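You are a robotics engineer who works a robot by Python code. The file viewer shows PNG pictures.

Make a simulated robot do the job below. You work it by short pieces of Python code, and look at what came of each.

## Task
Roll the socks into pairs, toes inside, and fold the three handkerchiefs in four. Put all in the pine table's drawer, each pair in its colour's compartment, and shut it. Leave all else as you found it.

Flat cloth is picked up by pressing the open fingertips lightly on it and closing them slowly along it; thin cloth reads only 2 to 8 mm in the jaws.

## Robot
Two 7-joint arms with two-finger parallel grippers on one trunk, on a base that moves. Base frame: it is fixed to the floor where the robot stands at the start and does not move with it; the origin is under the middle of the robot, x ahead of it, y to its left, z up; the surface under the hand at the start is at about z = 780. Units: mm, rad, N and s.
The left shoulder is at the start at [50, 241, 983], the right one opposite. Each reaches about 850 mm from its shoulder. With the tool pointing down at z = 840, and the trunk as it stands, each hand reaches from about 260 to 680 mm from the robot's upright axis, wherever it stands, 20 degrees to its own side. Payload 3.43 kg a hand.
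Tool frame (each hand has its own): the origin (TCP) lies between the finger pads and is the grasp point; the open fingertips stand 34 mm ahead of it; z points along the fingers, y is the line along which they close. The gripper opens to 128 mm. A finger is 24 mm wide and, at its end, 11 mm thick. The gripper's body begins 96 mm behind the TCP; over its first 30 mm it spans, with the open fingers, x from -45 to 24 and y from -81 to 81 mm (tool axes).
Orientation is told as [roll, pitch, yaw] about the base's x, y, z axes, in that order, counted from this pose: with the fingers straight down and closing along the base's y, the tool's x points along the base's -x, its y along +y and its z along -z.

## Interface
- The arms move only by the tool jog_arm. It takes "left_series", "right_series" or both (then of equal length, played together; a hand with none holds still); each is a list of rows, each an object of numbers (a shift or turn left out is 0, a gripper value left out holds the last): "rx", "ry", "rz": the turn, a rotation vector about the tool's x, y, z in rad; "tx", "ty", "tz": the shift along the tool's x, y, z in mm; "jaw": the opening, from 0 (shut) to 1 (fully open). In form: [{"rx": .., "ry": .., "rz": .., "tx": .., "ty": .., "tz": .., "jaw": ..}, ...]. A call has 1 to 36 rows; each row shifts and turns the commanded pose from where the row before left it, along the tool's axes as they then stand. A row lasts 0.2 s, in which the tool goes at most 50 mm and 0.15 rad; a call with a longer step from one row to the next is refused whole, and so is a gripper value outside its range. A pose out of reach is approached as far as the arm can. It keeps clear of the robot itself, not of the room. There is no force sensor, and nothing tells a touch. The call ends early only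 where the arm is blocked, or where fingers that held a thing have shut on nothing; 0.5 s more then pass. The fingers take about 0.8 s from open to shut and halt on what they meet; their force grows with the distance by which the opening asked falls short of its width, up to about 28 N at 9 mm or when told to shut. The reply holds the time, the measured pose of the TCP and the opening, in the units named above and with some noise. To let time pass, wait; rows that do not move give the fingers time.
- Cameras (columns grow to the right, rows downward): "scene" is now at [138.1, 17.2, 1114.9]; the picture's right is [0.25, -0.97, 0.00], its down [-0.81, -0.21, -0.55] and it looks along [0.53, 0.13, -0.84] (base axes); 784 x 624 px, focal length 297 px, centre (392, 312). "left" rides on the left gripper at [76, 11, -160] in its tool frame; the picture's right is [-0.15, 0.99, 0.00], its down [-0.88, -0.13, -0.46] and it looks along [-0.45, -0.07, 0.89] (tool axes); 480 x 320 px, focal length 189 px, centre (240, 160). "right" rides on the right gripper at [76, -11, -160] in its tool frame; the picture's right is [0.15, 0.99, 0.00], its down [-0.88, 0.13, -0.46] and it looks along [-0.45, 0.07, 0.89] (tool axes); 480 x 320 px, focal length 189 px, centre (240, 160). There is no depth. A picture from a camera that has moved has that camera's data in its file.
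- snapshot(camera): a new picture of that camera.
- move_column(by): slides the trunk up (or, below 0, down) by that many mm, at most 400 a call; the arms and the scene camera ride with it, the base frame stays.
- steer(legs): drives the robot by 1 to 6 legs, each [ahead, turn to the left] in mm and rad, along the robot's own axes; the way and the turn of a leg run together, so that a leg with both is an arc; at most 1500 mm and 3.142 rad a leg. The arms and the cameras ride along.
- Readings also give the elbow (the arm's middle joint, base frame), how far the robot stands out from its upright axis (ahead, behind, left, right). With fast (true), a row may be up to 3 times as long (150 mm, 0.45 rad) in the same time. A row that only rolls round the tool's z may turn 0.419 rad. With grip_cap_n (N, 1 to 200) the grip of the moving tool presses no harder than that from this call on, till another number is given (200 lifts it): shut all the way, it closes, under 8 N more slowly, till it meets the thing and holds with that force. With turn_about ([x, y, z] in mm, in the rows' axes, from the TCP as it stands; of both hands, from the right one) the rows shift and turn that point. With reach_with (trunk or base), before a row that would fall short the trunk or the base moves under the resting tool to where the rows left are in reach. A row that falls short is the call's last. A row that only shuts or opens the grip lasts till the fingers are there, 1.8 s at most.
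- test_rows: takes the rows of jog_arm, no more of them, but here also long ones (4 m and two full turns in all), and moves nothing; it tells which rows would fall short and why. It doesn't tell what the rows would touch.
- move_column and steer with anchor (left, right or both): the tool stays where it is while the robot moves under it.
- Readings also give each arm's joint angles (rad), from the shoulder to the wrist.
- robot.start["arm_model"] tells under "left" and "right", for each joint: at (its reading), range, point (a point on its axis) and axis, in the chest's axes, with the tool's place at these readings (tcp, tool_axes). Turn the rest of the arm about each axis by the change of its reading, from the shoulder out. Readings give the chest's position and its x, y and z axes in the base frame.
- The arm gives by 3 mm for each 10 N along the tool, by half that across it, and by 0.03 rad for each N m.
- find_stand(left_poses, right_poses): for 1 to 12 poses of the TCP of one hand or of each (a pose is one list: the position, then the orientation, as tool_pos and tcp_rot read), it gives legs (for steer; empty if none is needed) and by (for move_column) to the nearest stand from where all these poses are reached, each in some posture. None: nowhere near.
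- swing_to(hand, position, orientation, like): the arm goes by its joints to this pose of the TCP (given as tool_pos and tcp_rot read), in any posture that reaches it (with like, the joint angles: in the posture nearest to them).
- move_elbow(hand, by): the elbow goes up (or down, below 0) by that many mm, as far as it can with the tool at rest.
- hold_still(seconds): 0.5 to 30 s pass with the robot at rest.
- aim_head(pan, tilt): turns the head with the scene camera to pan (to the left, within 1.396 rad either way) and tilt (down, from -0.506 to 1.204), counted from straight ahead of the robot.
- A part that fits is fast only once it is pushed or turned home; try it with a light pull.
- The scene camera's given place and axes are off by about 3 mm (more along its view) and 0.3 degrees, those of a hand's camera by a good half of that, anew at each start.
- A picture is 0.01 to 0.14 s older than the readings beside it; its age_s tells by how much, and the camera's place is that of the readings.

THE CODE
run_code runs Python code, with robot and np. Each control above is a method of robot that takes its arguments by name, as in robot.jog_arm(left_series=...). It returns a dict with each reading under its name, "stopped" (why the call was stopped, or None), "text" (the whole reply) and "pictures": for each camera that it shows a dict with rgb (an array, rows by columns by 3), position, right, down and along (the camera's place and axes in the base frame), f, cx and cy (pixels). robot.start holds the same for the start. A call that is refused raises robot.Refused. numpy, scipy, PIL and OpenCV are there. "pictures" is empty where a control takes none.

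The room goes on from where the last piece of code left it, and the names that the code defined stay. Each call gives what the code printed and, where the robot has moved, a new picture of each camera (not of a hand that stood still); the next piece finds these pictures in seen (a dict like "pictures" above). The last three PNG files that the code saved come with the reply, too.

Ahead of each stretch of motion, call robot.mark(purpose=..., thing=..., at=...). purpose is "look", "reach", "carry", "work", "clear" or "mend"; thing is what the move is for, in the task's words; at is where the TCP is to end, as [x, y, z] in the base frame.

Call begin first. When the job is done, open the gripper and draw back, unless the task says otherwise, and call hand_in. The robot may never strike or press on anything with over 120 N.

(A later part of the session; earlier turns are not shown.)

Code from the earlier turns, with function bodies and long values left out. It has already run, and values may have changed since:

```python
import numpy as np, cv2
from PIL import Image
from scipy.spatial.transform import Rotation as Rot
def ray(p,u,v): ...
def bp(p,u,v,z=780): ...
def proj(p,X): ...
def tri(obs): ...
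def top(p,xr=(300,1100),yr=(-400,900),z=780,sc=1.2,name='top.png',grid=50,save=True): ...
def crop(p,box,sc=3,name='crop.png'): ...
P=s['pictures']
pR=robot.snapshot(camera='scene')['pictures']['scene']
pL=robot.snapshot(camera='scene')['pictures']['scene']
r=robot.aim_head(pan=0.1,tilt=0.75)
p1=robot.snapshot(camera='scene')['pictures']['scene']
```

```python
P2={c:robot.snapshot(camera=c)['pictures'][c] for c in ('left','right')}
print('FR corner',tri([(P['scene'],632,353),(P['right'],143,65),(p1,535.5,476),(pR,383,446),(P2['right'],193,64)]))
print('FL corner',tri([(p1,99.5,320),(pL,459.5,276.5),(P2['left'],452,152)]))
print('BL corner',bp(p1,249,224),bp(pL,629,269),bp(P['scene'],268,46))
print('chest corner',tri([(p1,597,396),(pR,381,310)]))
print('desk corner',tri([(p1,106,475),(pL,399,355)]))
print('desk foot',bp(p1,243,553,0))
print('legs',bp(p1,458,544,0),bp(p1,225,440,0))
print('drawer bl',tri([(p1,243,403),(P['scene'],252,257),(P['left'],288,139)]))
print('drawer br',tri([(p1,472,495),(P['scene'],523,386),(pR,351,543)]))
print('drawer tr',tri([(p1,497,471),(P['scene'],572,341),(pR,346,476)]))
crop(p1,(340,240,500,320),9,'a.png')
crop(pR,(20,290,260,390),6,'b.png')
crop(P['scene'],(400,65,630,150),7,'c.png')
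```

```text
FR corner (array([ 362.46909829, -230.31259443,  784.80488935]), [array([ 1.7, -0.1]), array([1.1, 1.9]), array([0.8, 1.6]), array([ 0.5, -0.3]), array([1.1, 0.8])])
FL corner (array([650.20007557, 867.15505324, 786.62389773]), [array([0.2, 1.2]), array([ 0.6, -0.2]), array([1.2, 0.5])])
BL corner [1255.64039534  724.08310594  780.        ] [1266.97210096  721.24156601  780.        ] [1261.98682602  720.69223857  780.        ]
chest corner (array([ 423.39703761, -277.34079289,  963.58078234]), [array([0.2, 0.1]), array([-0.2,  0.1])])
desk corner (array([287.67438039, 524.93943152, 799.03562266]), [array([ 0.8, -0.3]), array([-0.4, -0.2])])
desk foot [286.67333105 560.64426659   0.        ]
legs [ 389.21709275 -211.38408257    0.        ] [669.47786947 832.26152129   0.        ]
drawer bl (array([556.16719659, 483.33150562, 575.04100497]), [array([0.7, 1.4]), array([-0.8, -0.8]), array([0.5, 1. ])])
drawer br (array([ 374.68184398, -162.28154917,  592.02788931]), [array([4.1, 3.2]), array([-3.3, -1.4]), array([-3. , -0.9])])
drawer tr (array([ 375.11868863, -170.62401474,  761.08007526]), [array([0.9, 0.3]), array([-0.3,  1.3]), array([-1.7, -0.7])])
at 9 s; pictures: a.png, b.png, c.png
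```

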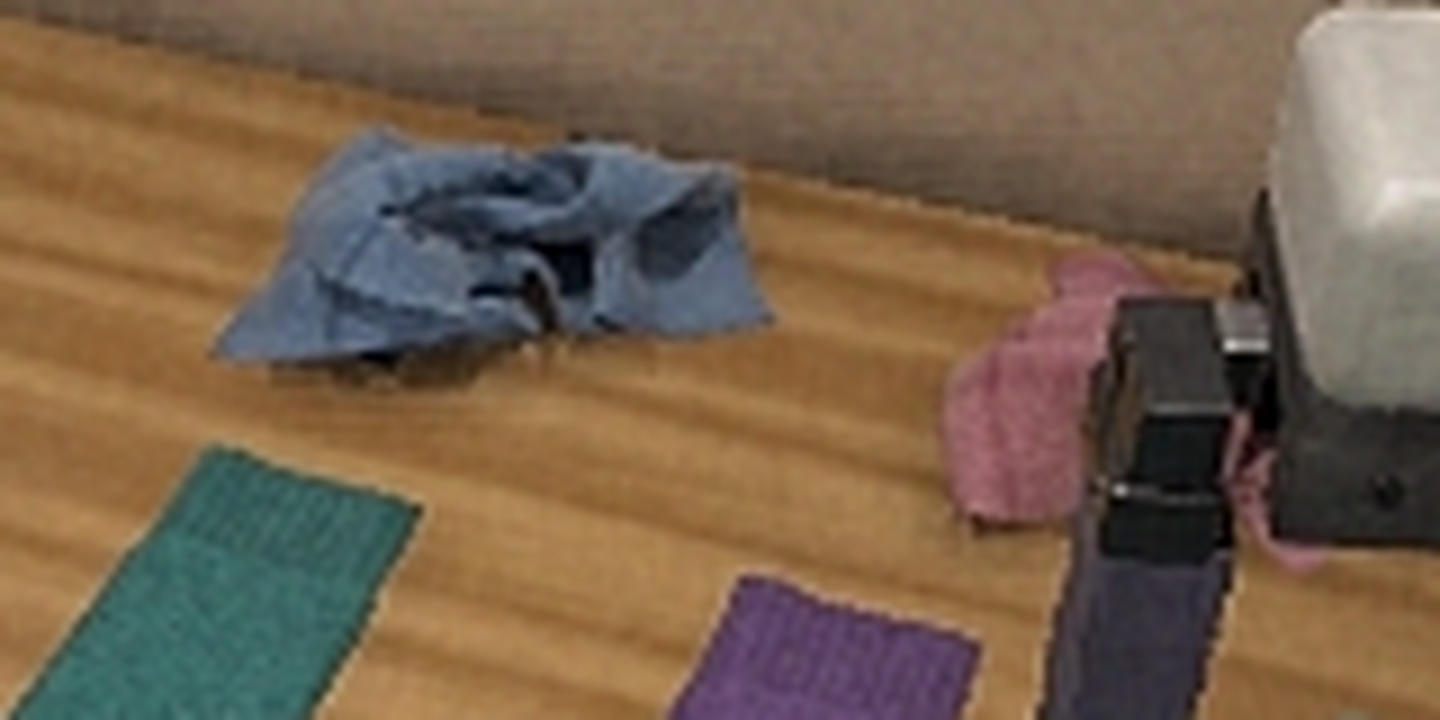

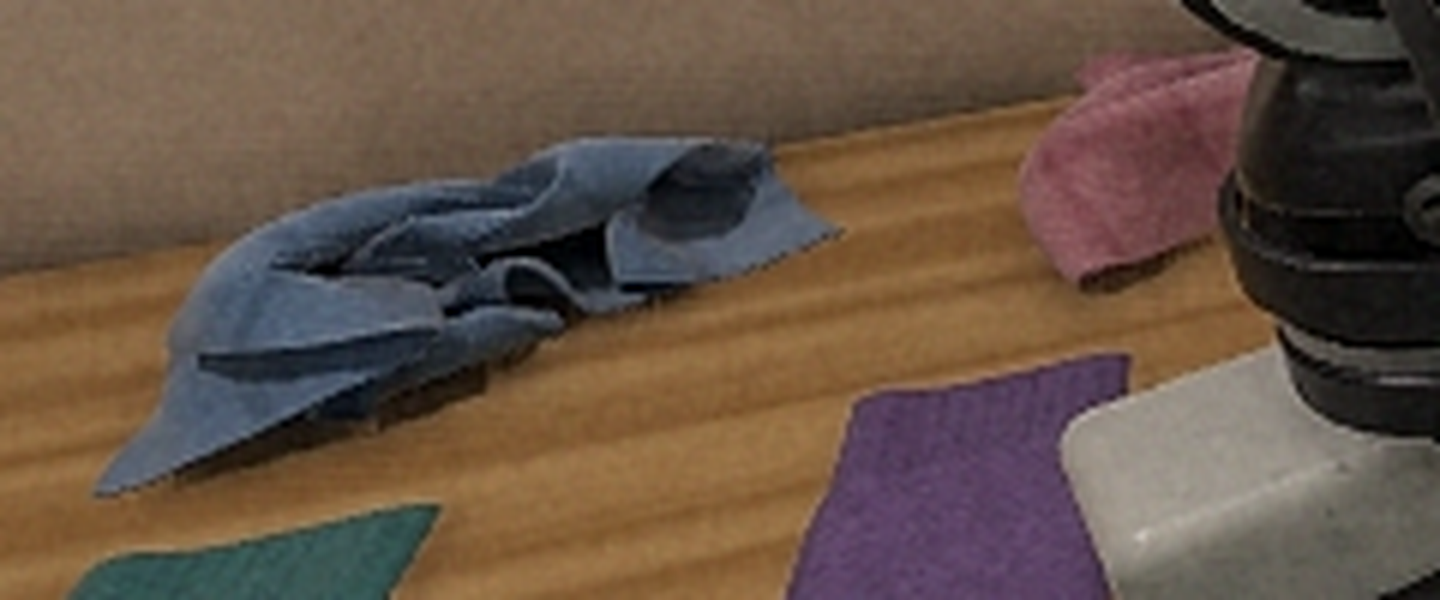

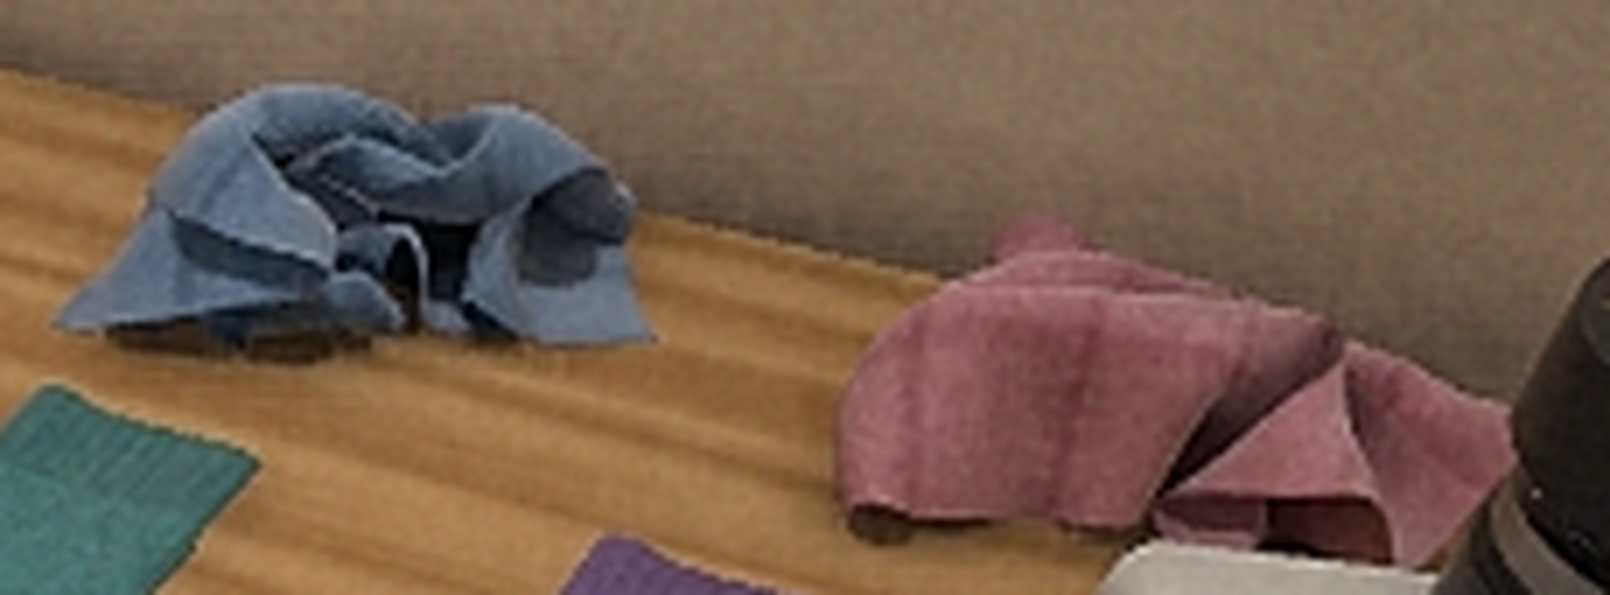

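```python
robot.mark(purpose="look",thing="third handkerchief",at=[421.5,-127,1060])
robot.aim_head(pan=-1.39,tilt=0.6)
pR2=robot.snapshot(camera='scene')['pictures']['scene']
Image.fromarray(pR2['rgb']).resize((1568,1248),Image.LANCZOS).save('a.png')
robot.aim_head(pan=1.39,tilt=0.6)
pL2=robot.snapshot(camera='scene')['pictures']['scene']
Image.fromarray(pL2['rgb']).resize((1568,1248),Image.LANCZOS).save('b.png')
```

```text
at 14 s; pictures: scene, a.png, b.png
```

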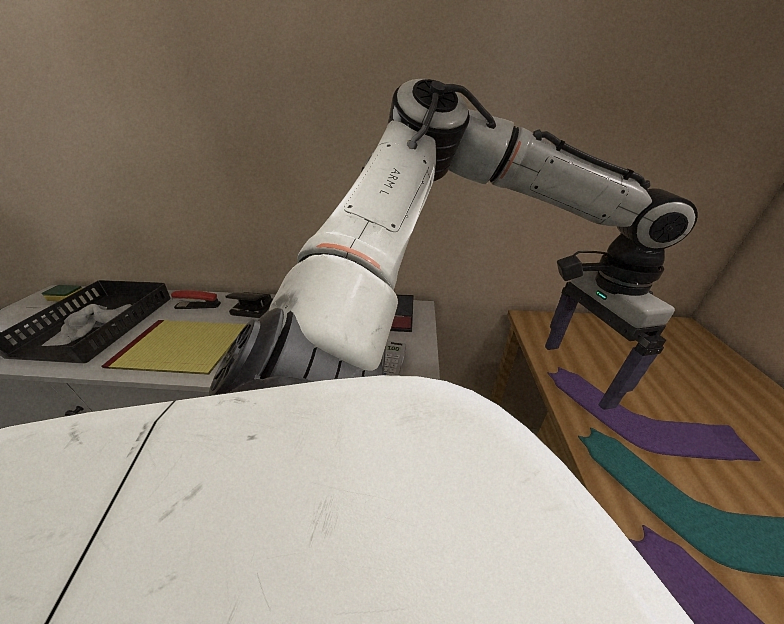

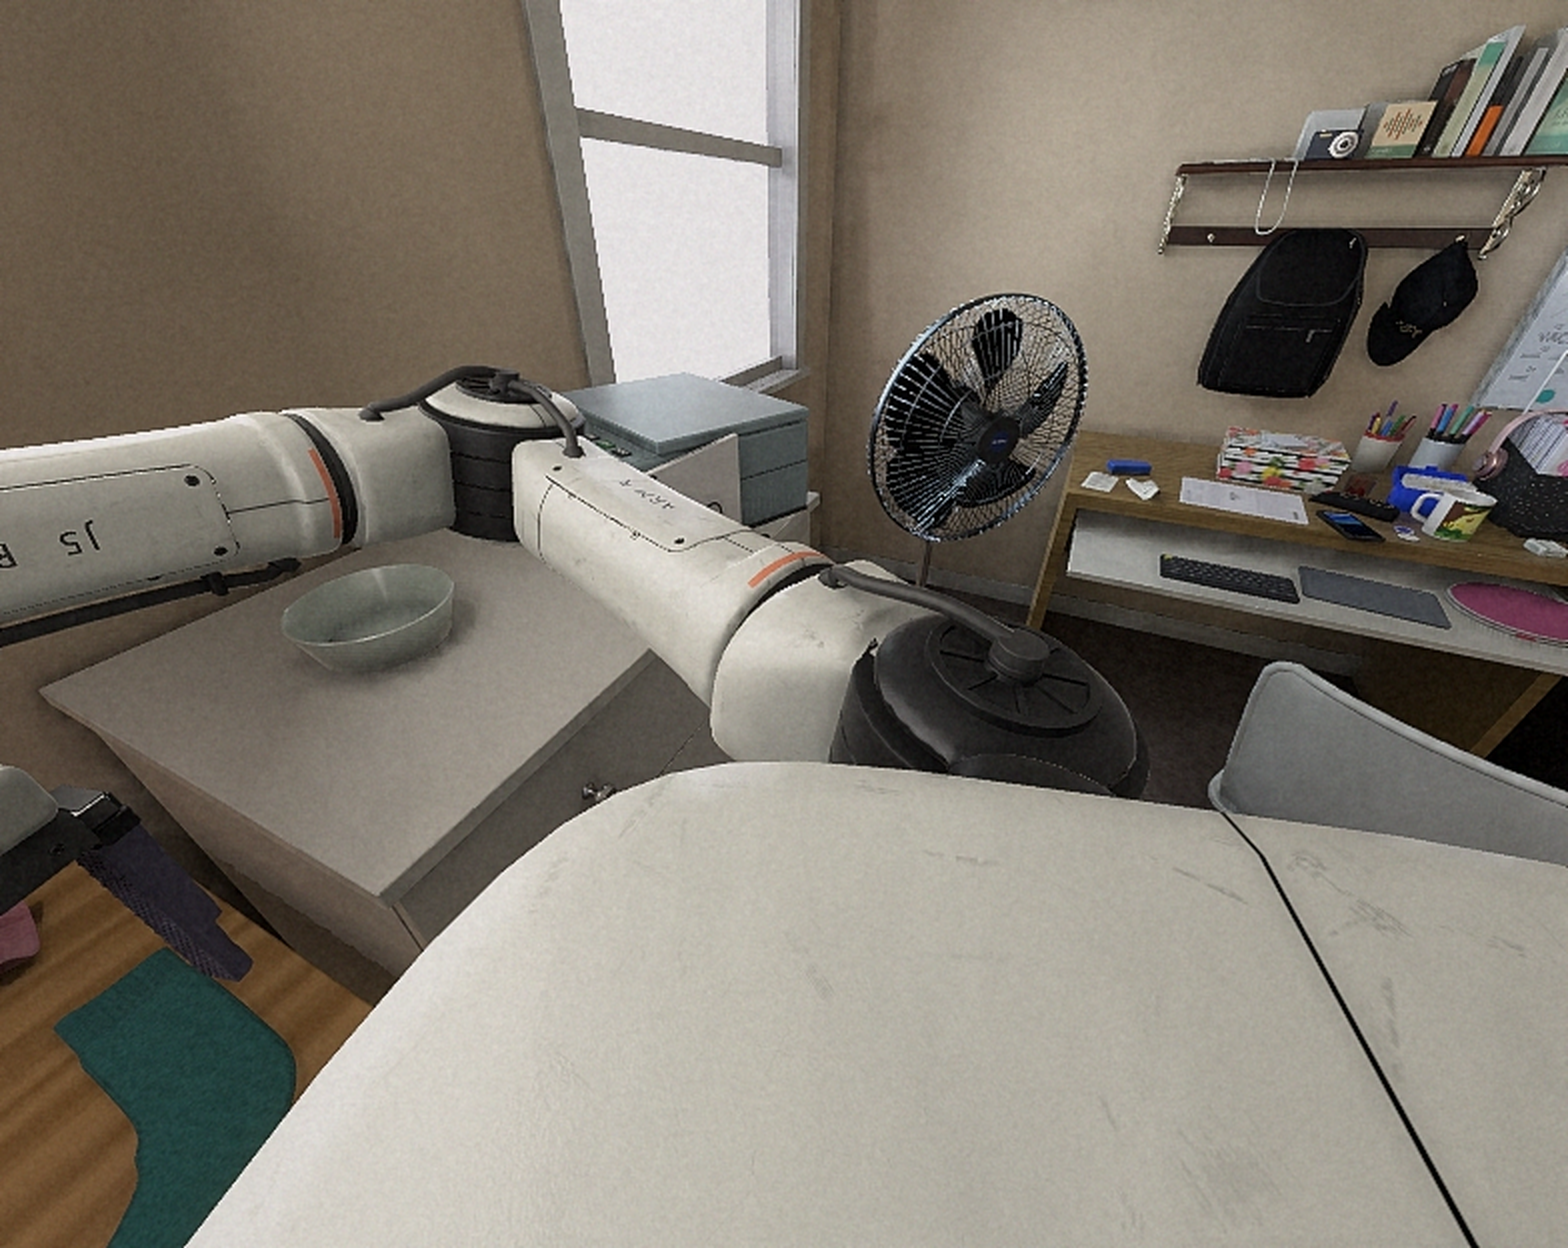

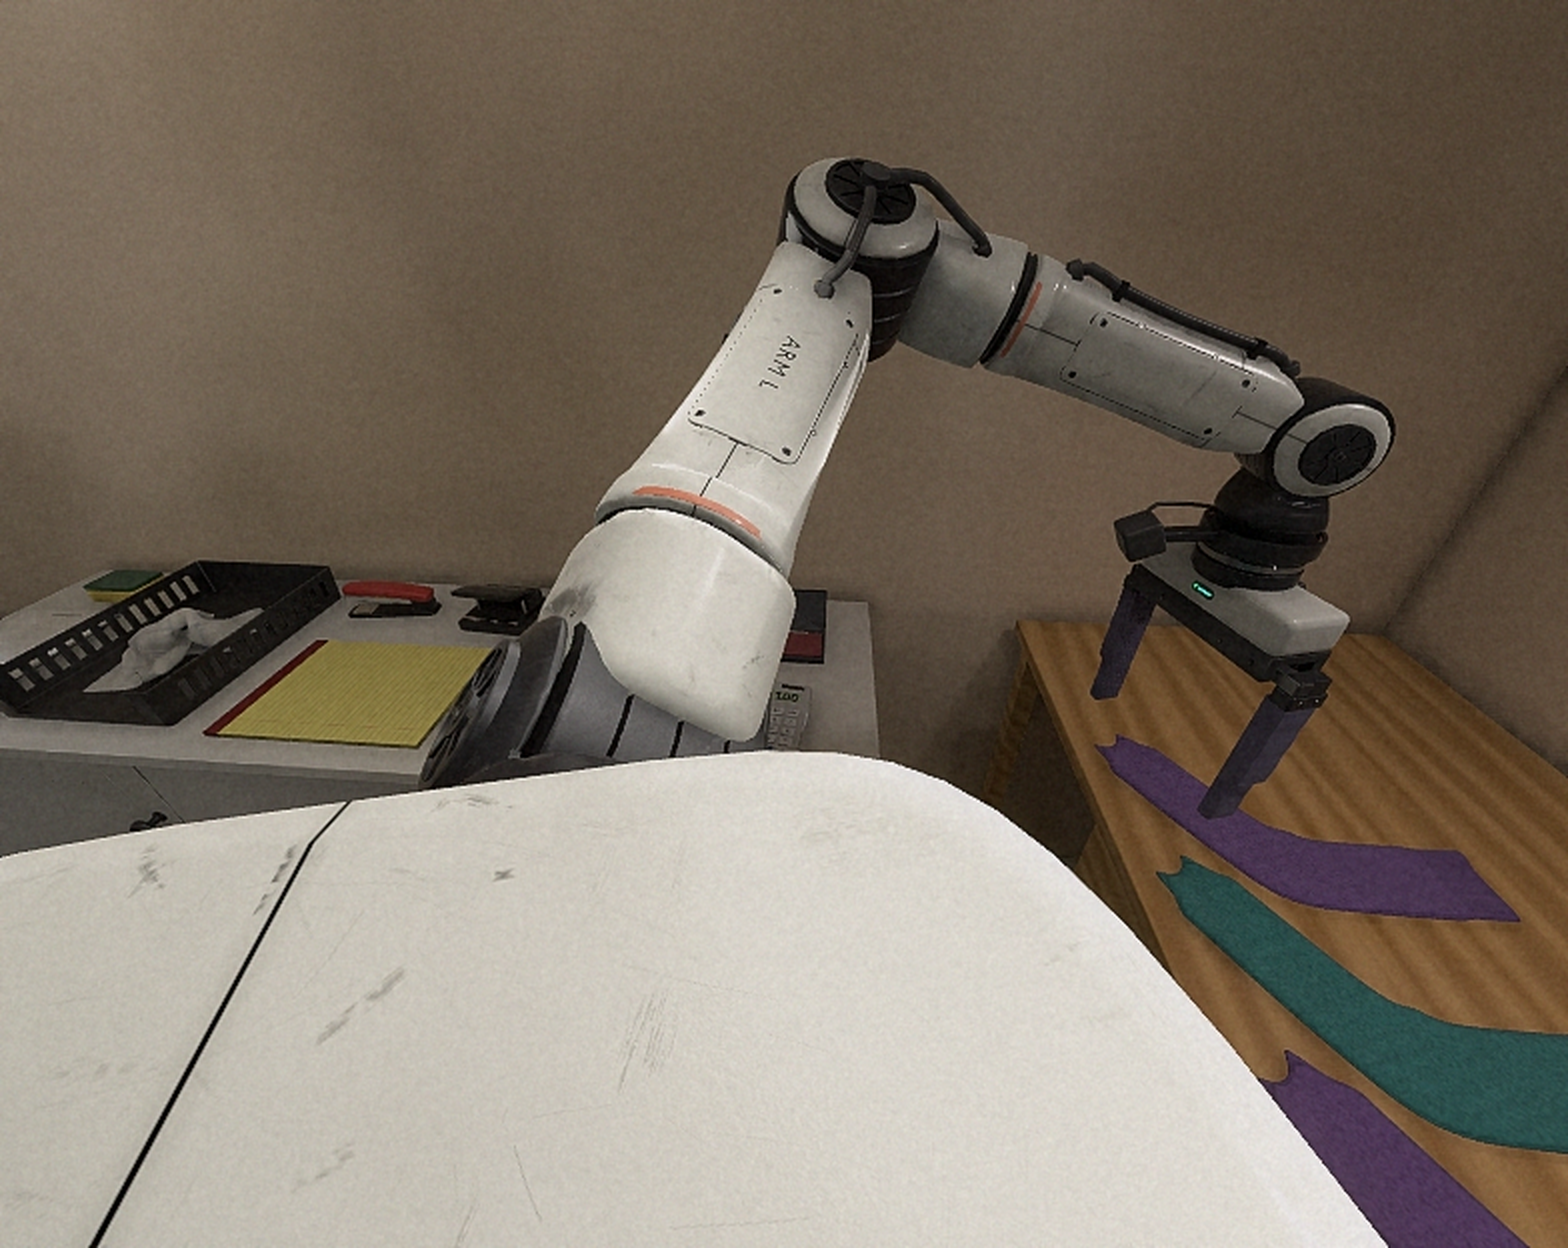

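```python
crop(pL2,(0,265,200,375),8,'a.png')
TH=-np.arctan2(287.7,1097.5)
ed=np.array([np.cos(TH),np.sin(TH),0]);ew=np.array([-np.sin(TH),np.cos(TH),0]);ez=np.array([0,0,1.])
O=np.array([362.5,-230.3,0])
RT=np.stack([ed,ew,ez],1)
def T2B(t): return O+RT@np.asarray(t,float)
def B2T(b): return RT.T@(np.asarray(b,float)-O)
def camT(p):
    q=dict(p);q['position']=B2T(p['position'])
    for k in('right','down','along'): q[k]=RT.T@np.asarray(p[k])
    return q
print(TH,B2T([0,0,0]))
o1=top(camT(pL2),xr=(-1700,0),yr=(500,1400),z=800,sc=0.8,name='b.png',grid=100)
for uv in [(42,346),(83,361),(10,357),(130,305),(90,320),(103,367)]: print(uv,B2T(bp(pL2,*uv,800)).round())
for uv in [(640,331),(607,402),(784,400)]: print('chair',uv,B2T(bp(pR2,*uv,900)).round())
```

```text
-0.25637265877764087 [-409.05006348  130.85253366    0.        ]
(42, 346) [-1425.   824.   800.]
(83, 361) [-1246.   774.   800.]
(10, 357) [-1466.   774.   800.]
(130, 305) [-1344.  1052.   800.]
(90, 320) [-1403.   957.   800.]
(103, 367) [-1170.   756.   800.]
chair (640, 331) [-631. -756.  900.]
chair (607, 402) [-526. -457.  900.]
chair (784, 400) [-845. -611.  900.]
at 14 s; pictures: a.png, b.png
```

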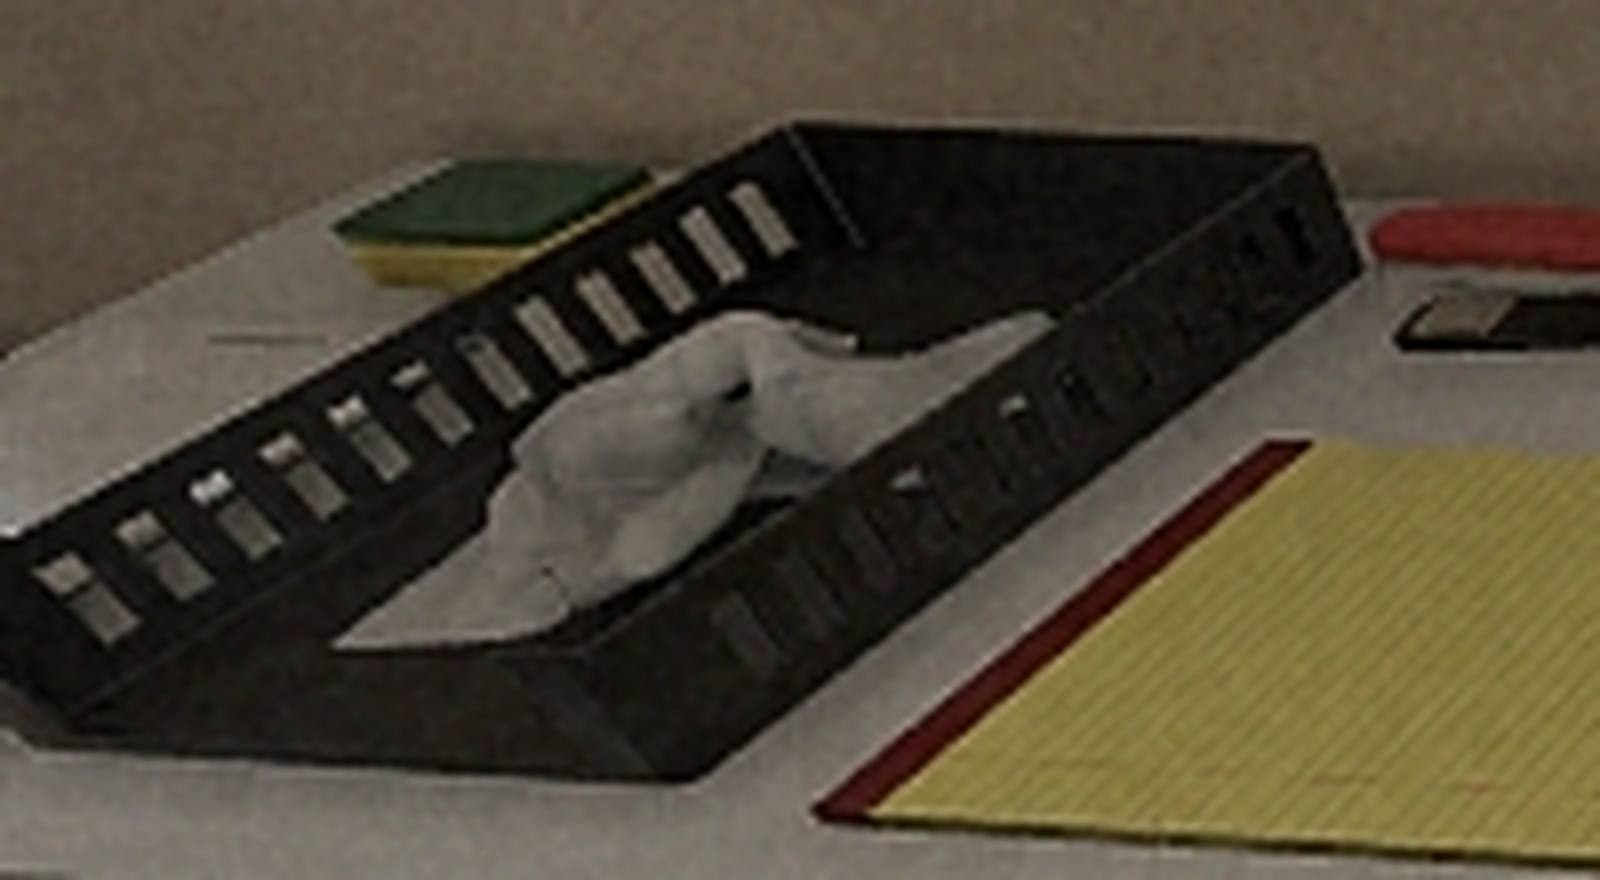

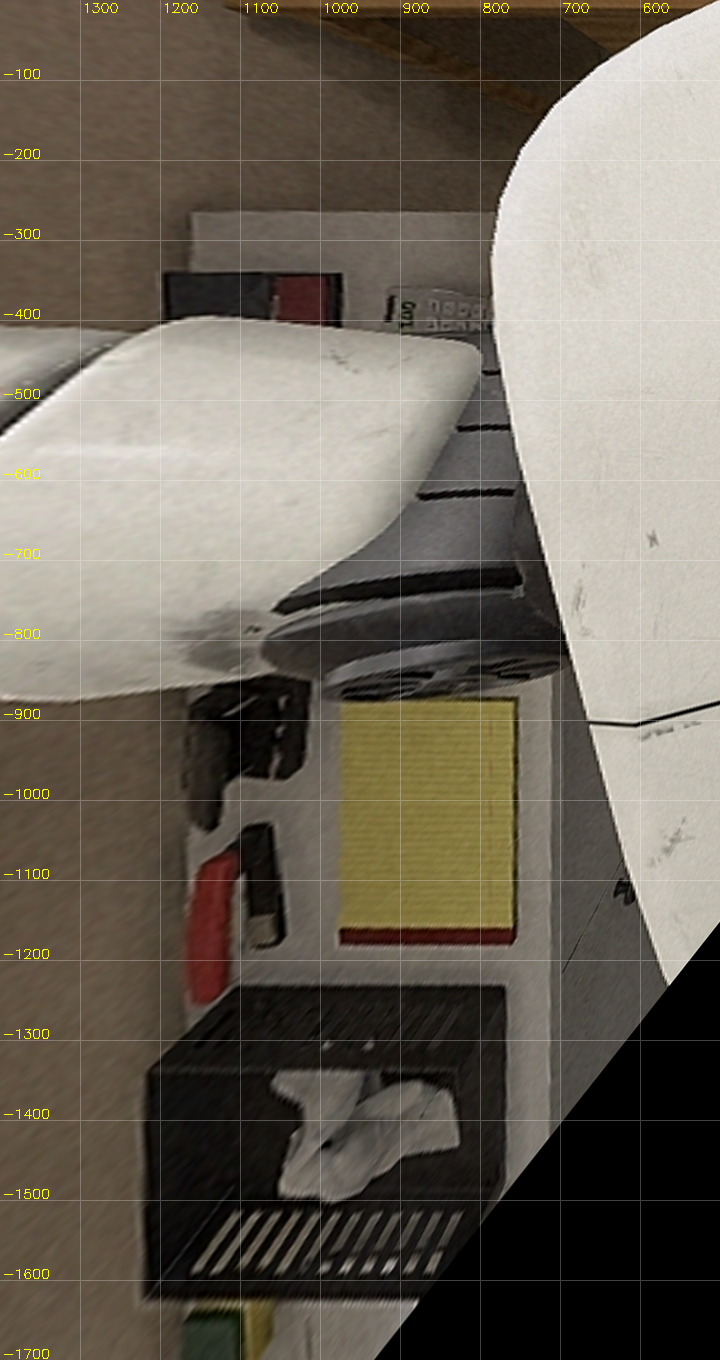

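```python
a=np.vstack([P['right']['rgb'][:60],P2['right']['rgb'][:60],P['left']['rgb'][:60],P2['left']['rgb'][:60]])
Image.fromarray(a).resize((1680,840),Image.LANCZOS).save('a.png')
for p,uv in [(P['right'],(352,22)),(P['right'],(252,5)),(P2['right'],(318,10)),(P['left'],(15,15)),(P2['left'],(98,5))]:
    print([bp(p,*uv,z).round() for z in (0,60,150)])
AM=robot.start['arm_model']
def fk(side,q,full=False):
    m=AM[side];R=np.eye(3);t=np.zeros(3);pts=[];axs=[]
    for i in range(7):
        a=np.array(m['axis'][i]);a=a/np.linalg.norm(a);p=np.array(m['point'][i])
        pts.append(R@p+t);axs.append(R@a)
        Ri=Rot.from_rotvec(a*(q[i]-m['at'][i])).as_matrix()
        t=R@(p-Ri@p)+t;R=R@Ri
    pos=R@np.array(m['tcp'])+t;Rt=R@np.array(m['tool_axes']).T
    return (pos,Rt,np.array(pts),np.array(axs)) if full else (pos,Rt)
for sd in('left','right'):
    pos,R,pts,axs=fk(sd,np.zeros(7),True);print(sd,pos.round(),R.round(2));print(pts.round());print(axs.round(2))
```

```text
[array([120., 316.,   0.]), array([133., 288.,  60.]), array([154., 247., 150.])]
[array([ 127., -119.,    0.]), array([ 140., -120.,   60.]), array([ 160., -122.,  150.])]
[array([ 45., 227.,   0.]), array([ 60., 209.,  60.]), array([ 82., 182., 150.])]
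[array([  90., -480.,   -0.]), array([ 109., -425.,   60.]), array([ 138., -342.,  150.])]
[array([  39., -257.,    0.]), array([  57., -224.,   60.]), array([  84., -174.,  150.])]
left [  50.  241. -846.] [[-1.  0. -0.]
 [ 0.  1.  0.]
 [ 0.  0. -1.]]
[[  50.  177.    0.]
 [  50.  241.    0.]
 [  50.  241.  -93.]
 [  70.  241. -310.]
 [  50.  241. -406.]
 [  50.  241. -610.]
 [  50.  241. -665.]]
[[ 0. -1.  0.]
 [ 1.  0.  0.]
 [-0.  0.  1.]
 [-0. -1. -0.]
 [-0. -0.  1.]
 [-0. -1. -0.]
 [ 0. -0.  1.]]
right [  50. -241. -846.] [[-1. -0. -0.]
 [-0.  1.  0.]
 [ 0. -0. -1.]]
[[  50. -177.    0.]
 [  50. -241.    0.]
 [  50. -241.  -93.]
 [  70. -241. -310.]
 [  50. -241. -406.]
 [  50. -241. -610.]
 [  50. -241. -665.]]
[[ 0. -1.  0.]
 [-1.  0.  0.]
 [-0.  0. -1.]
 [ 0. -1. -0.]
 [ 0.  0. -1.]
 [ 0. -1. -0.]
 [-0.  0. -1.]]
at 14 s; pictures: a.png
```

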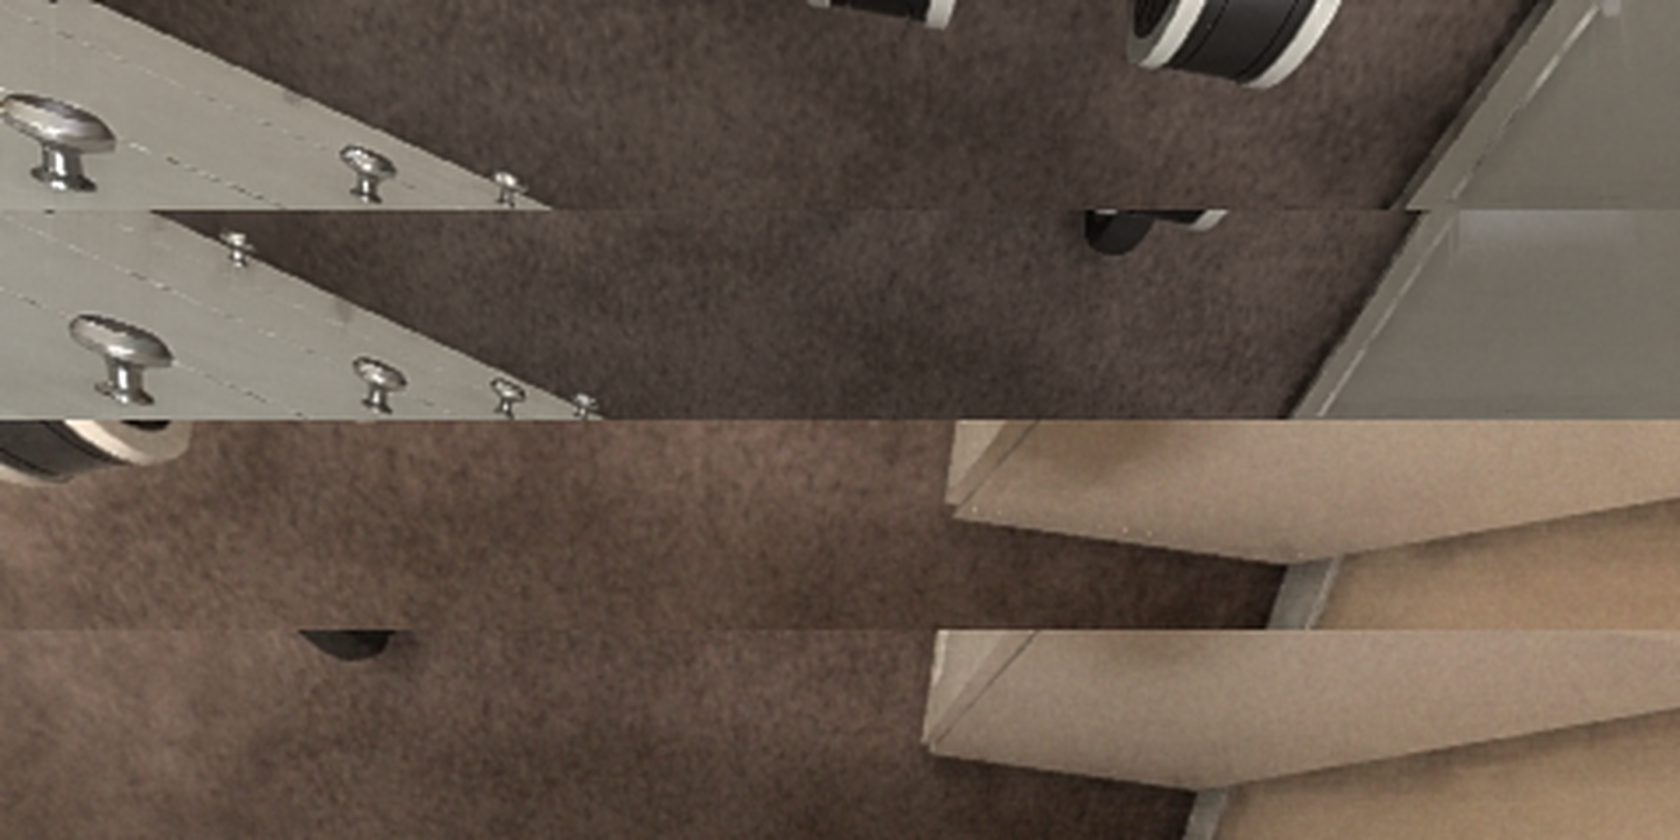

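```python
def show(r,keys=('left_tool_pos','left_tcp_rot','left_opening','right_tool_pos','right_tcp_rot','right_opening')):
    global last
    last=r
    print('t',r['time_s'],'stopped:',r['stopped'])
    for sd in('left','right'):
        print(' ',sd,'T',B2T(r[sd+'_tool_pos']).round(1),'rot',r[sd+'_tcp_rot'],'open',r[sd+'_opening'],'q',np.round(r[sd+'_joint angles'],2),'elb',B2T(r[sd+'_elbow']).round())
    x,y,h=r['robot x, y, heading']
    print('  base T',B2T([x,y,0]).round(1)[:2],'hd',round(h-TH,3),'chest',B2T(r['chest position']).round(1))
def snap(c='scene'):
    return camT(robot.snapshot(camera=c)['pictures'][c])
def big(p,name='a.png',sc=2):
    crop(p,(0,0,p['rgb'].shape[1],p['rgb'].shape[0]),sc,name)
robot.mark(purpose="reach",thing="white handkerchief",at=list(T2B([-1380,930,840])))
r=robot.steer(legs=[[0,2.48]])
r=robot.aim_head(pan=-0.15,tilt=0.75)
show(r)
p2=snap();big(p2)
```

```text
t 21.9 stopped: None
  left T [-992.7  -46.4 1025.6] rot [0.002, 0.0, 2.491] open 128.0 q [-0.73  2.24  0.51  1.63  2.06 -1.24  0.38] elb [-776. -234. 1350.]
  right T [-749.2  410.7 1059.8] rot [0.004, -0.002, 2.491] open 128.0 q [ 1.71  0.62 -1.48  1.86 -1.41  1.7  -1.88] elb [-540.  624. 1252.]
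  base T [-409.5  129.2] hd 2.744 chest [-409.1  130.9 1212.9]
at 22 s; pictures: scene, right, left, a.png
```

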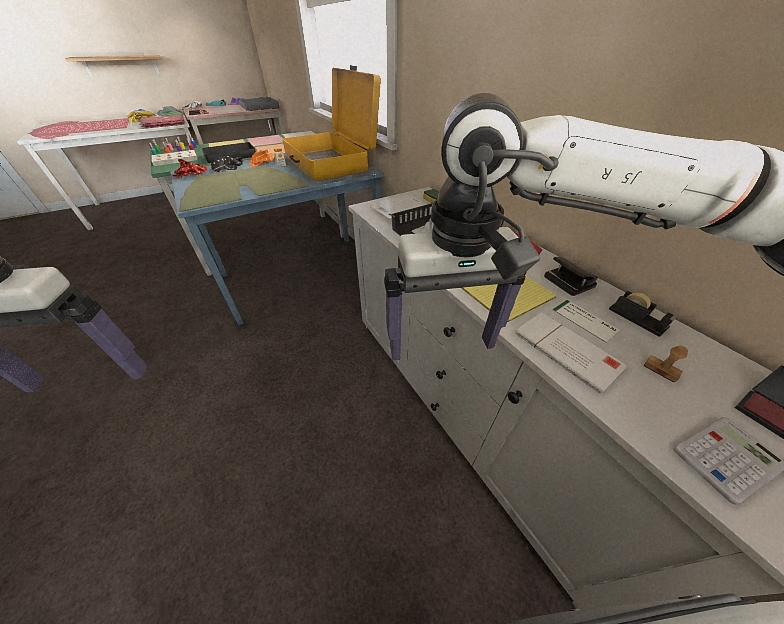

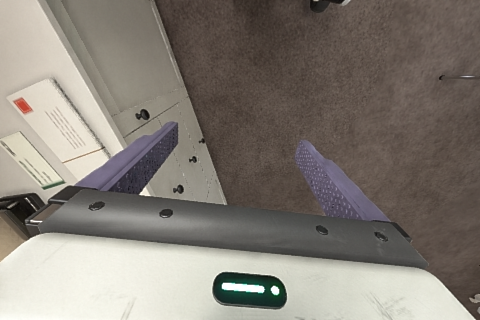

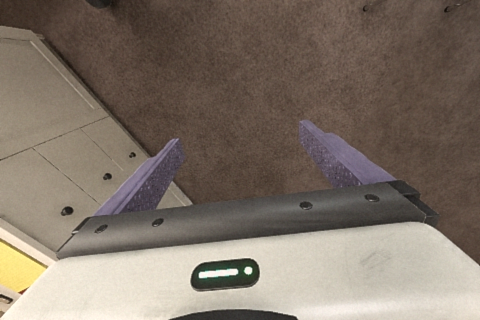

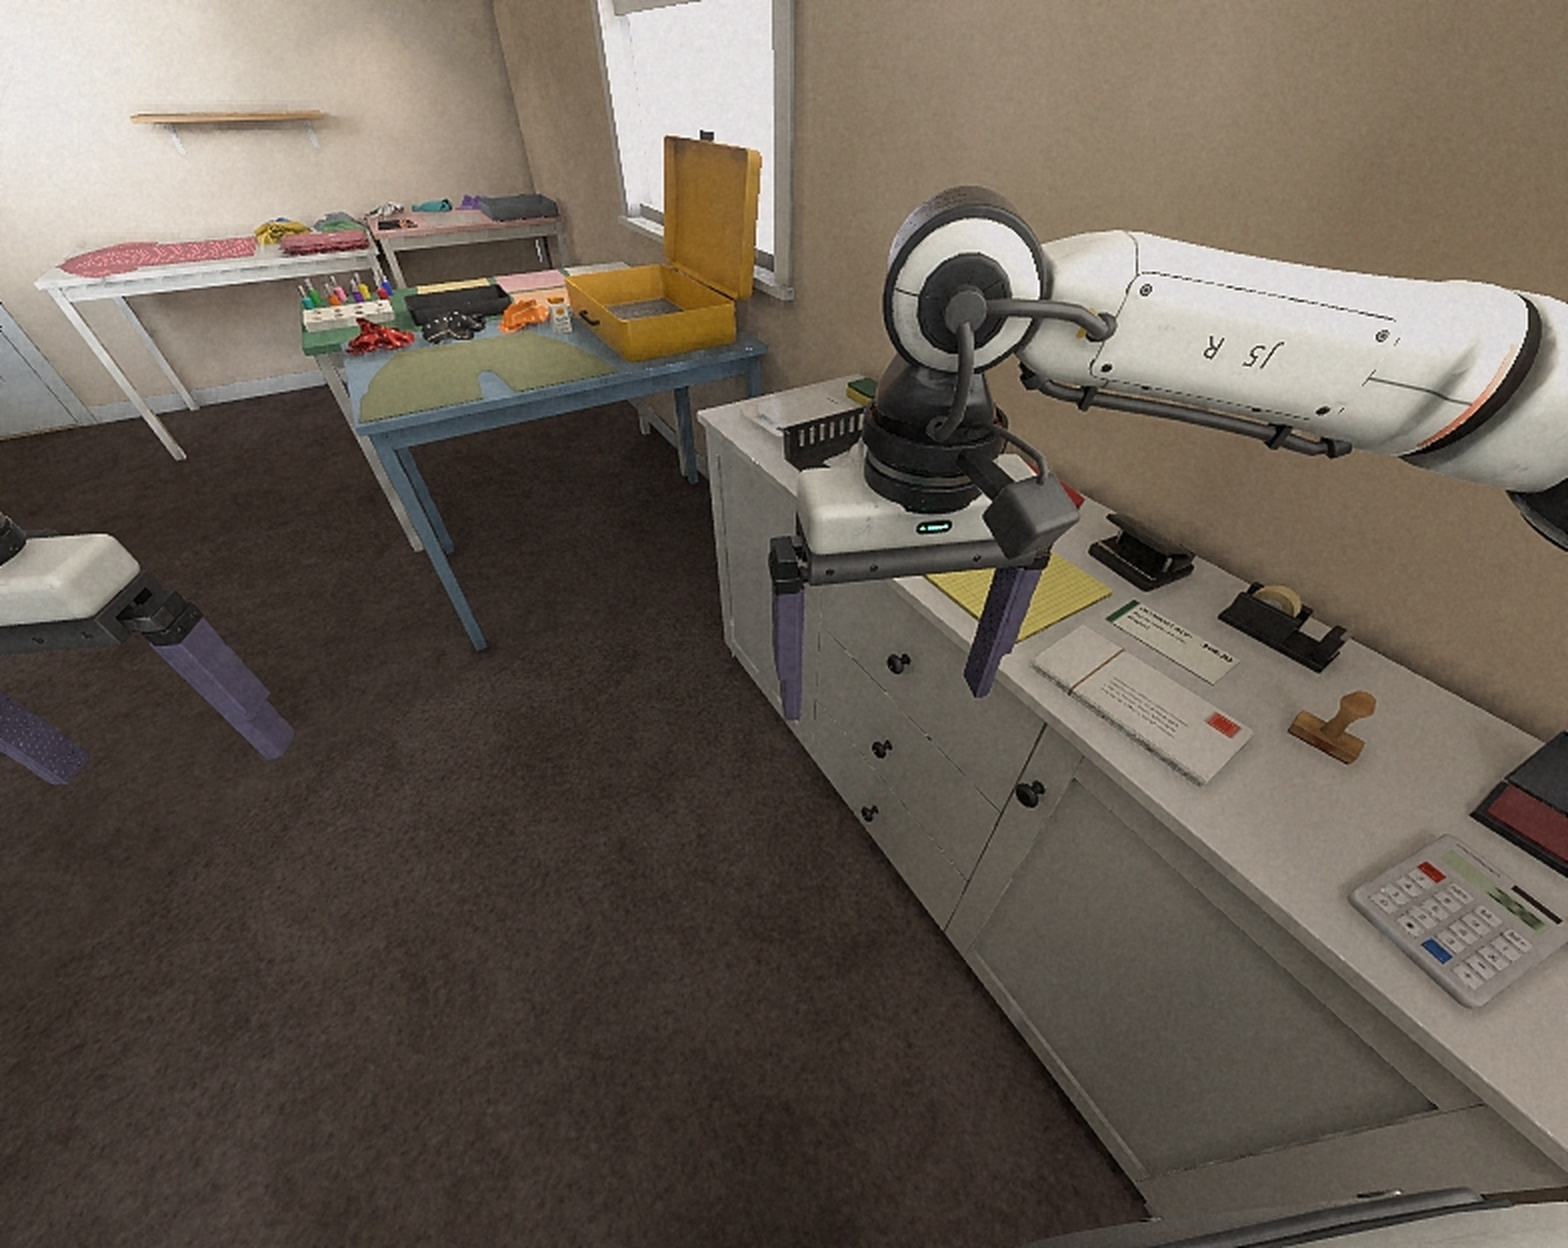

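```python
crop(p2,(10,80,390,220),4.2,'b.png')
r=robot.steer(legs=[[720,0]])
r=robot.aim_head(pan=-0.55,tilt=0.8)
show(r)
p3=snap();big(p3)
```

```text
t 27.4 stopped: None
  left T [-1646.9   231.   1025.6] rot [0.002, 0.0, 2.485] open 128.0 q [-0.73  2.24  0.51  1.63  2.06 -1.24  0.38] elb [-1430.    42.  1350.]
  right T [-1401.3   687.1  1059.8] rot [0.004, -0.002, 2.485] open 128.0 q [ 1.71  0.62 -1.48  1.86 -1.41  1.7  -1.88] elb [-1192.   900.  1252.]
  base T [-1060.1   406.7] hd 2.745 chest [-1062.5   405.7  1212.9]
at 27 s; pictures: scene, right, left, b.png, a.png
```

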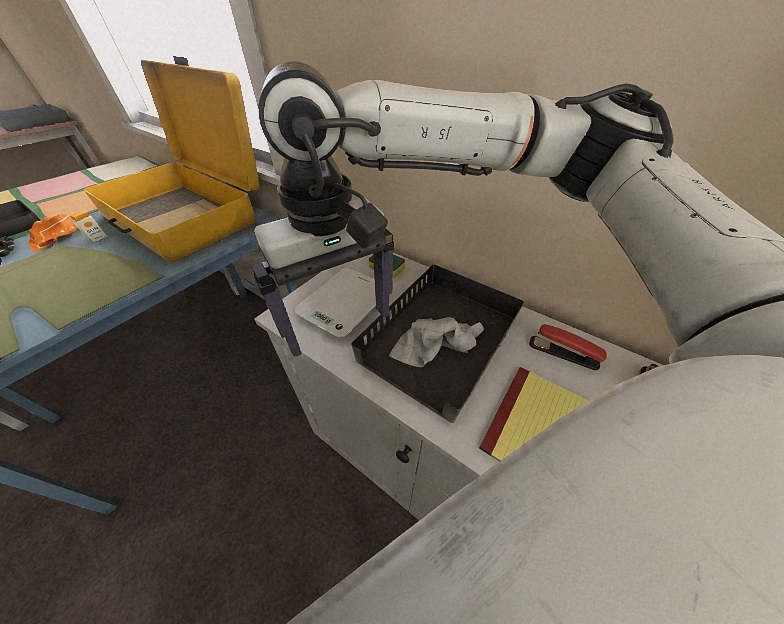

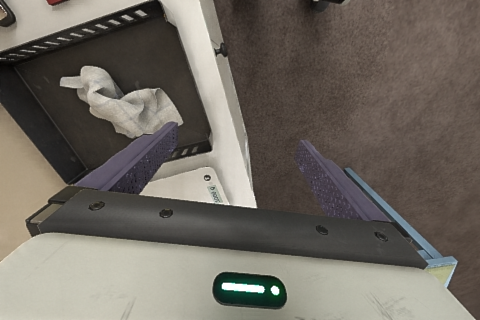

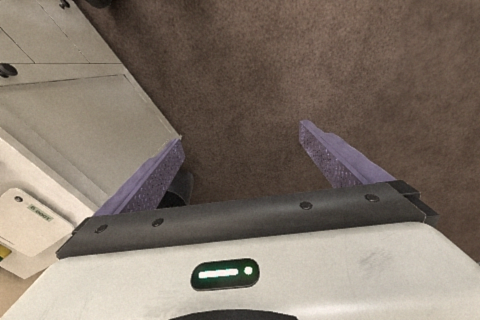

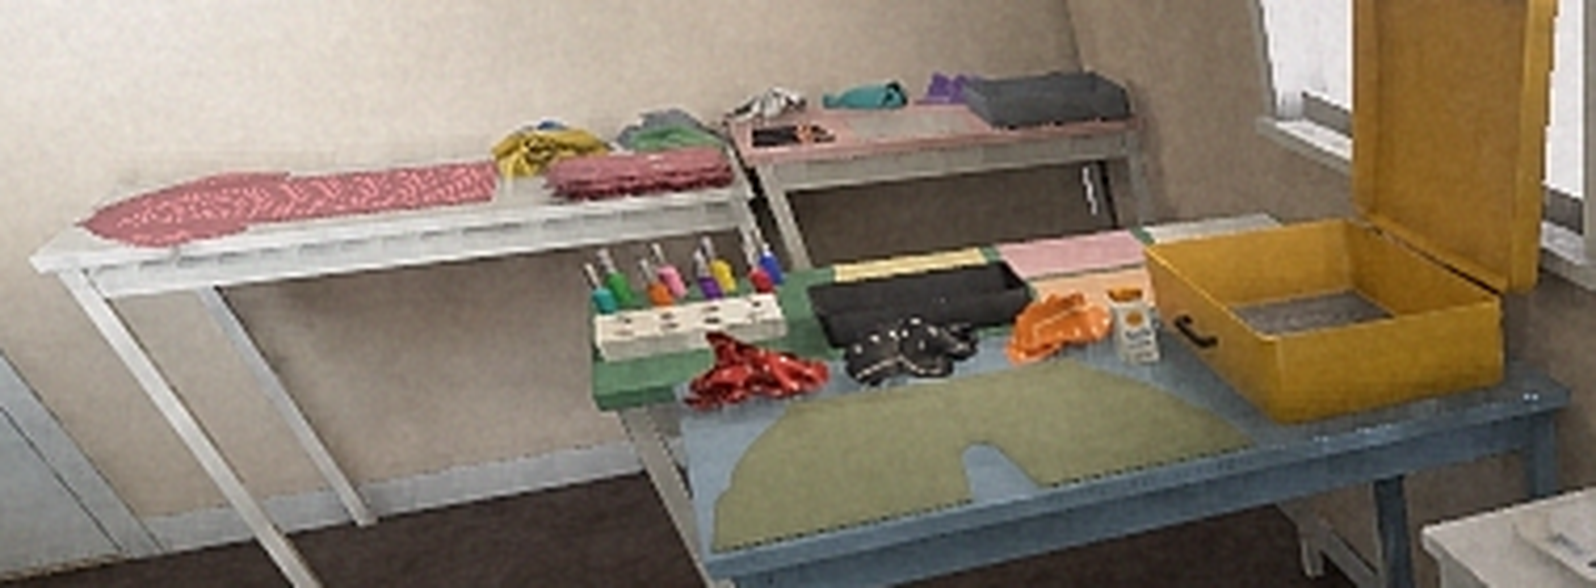

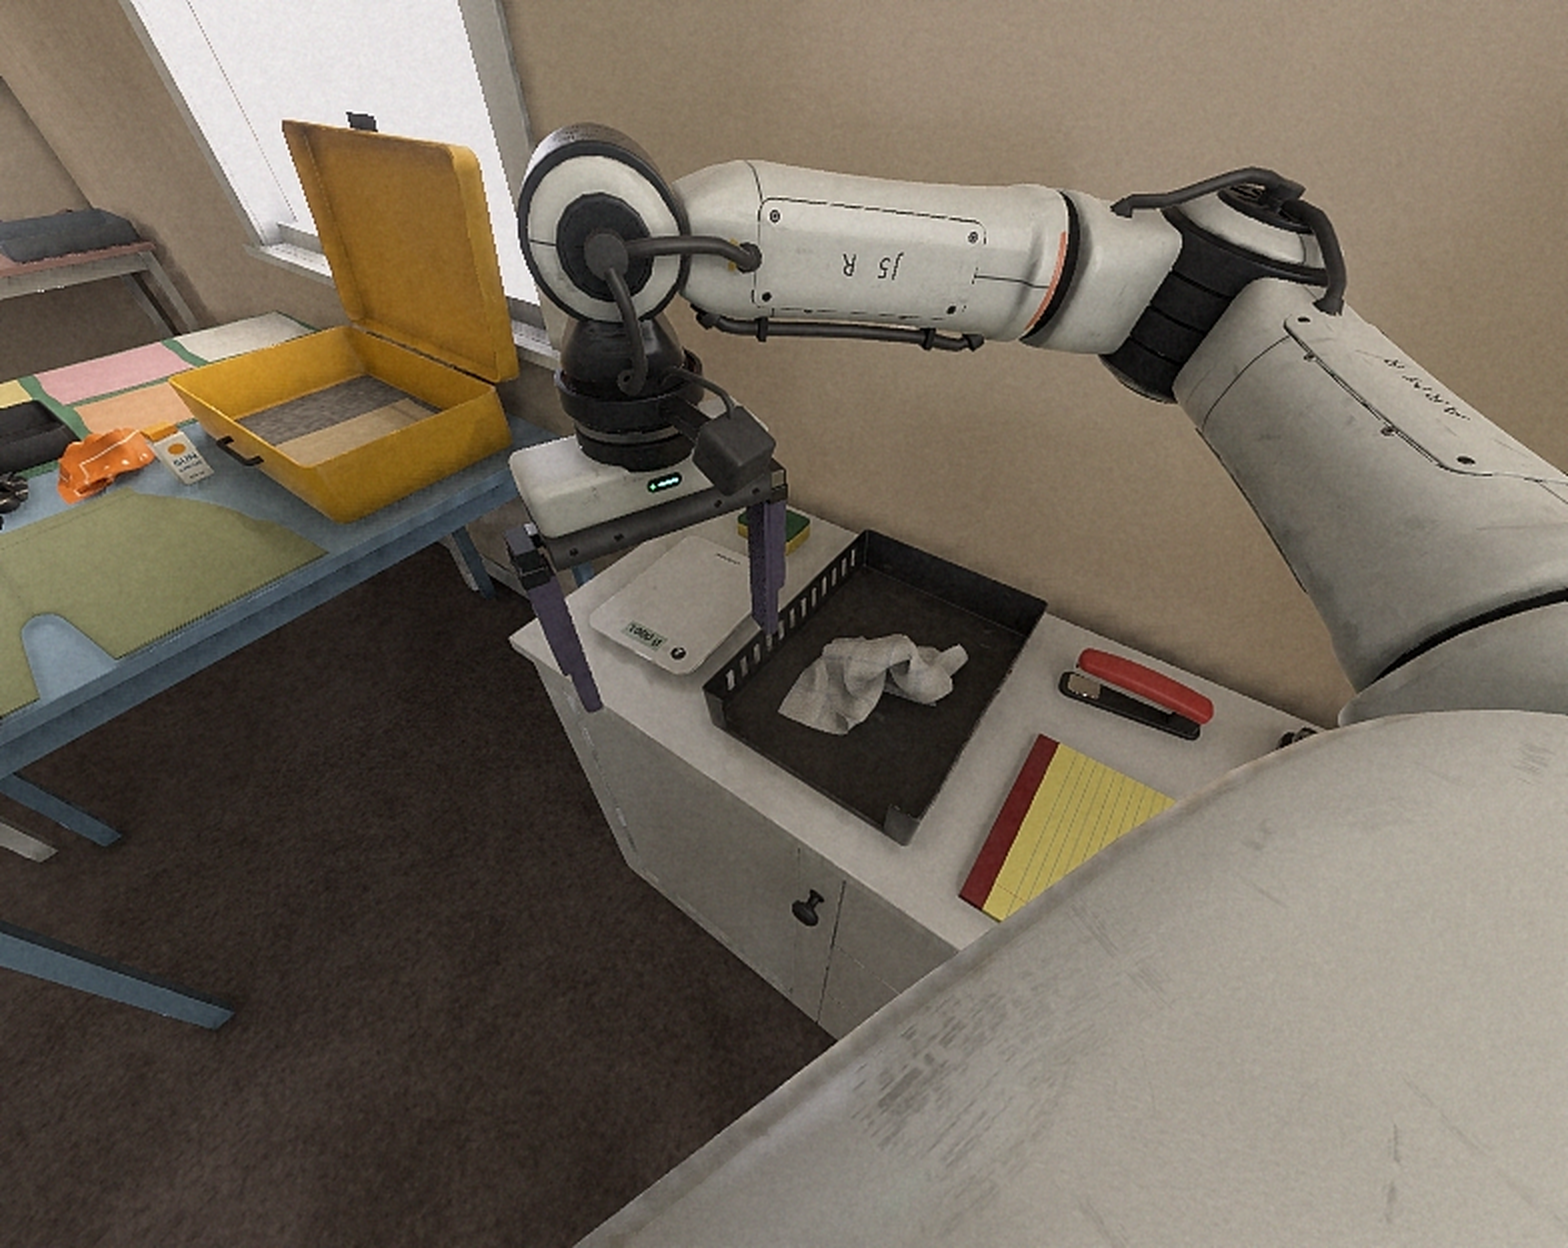

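```python
h3=snap('right')
def avg(c='scene',n=4):
    ps=[snap(c) for i in range(n)]
    q=dict(ps[0]);q['rgb']=np.mean([p['rgb'] for p in ps],0).round().astype(np.uint8);return q
p3=avg();h3=avg('right')
crop(p3,(370,295,510,385),10,'a.png');crop(h3,(45,50,200,155),9,'b.png')
```

```text
at 27 s; pictures: a.png, b.png
```

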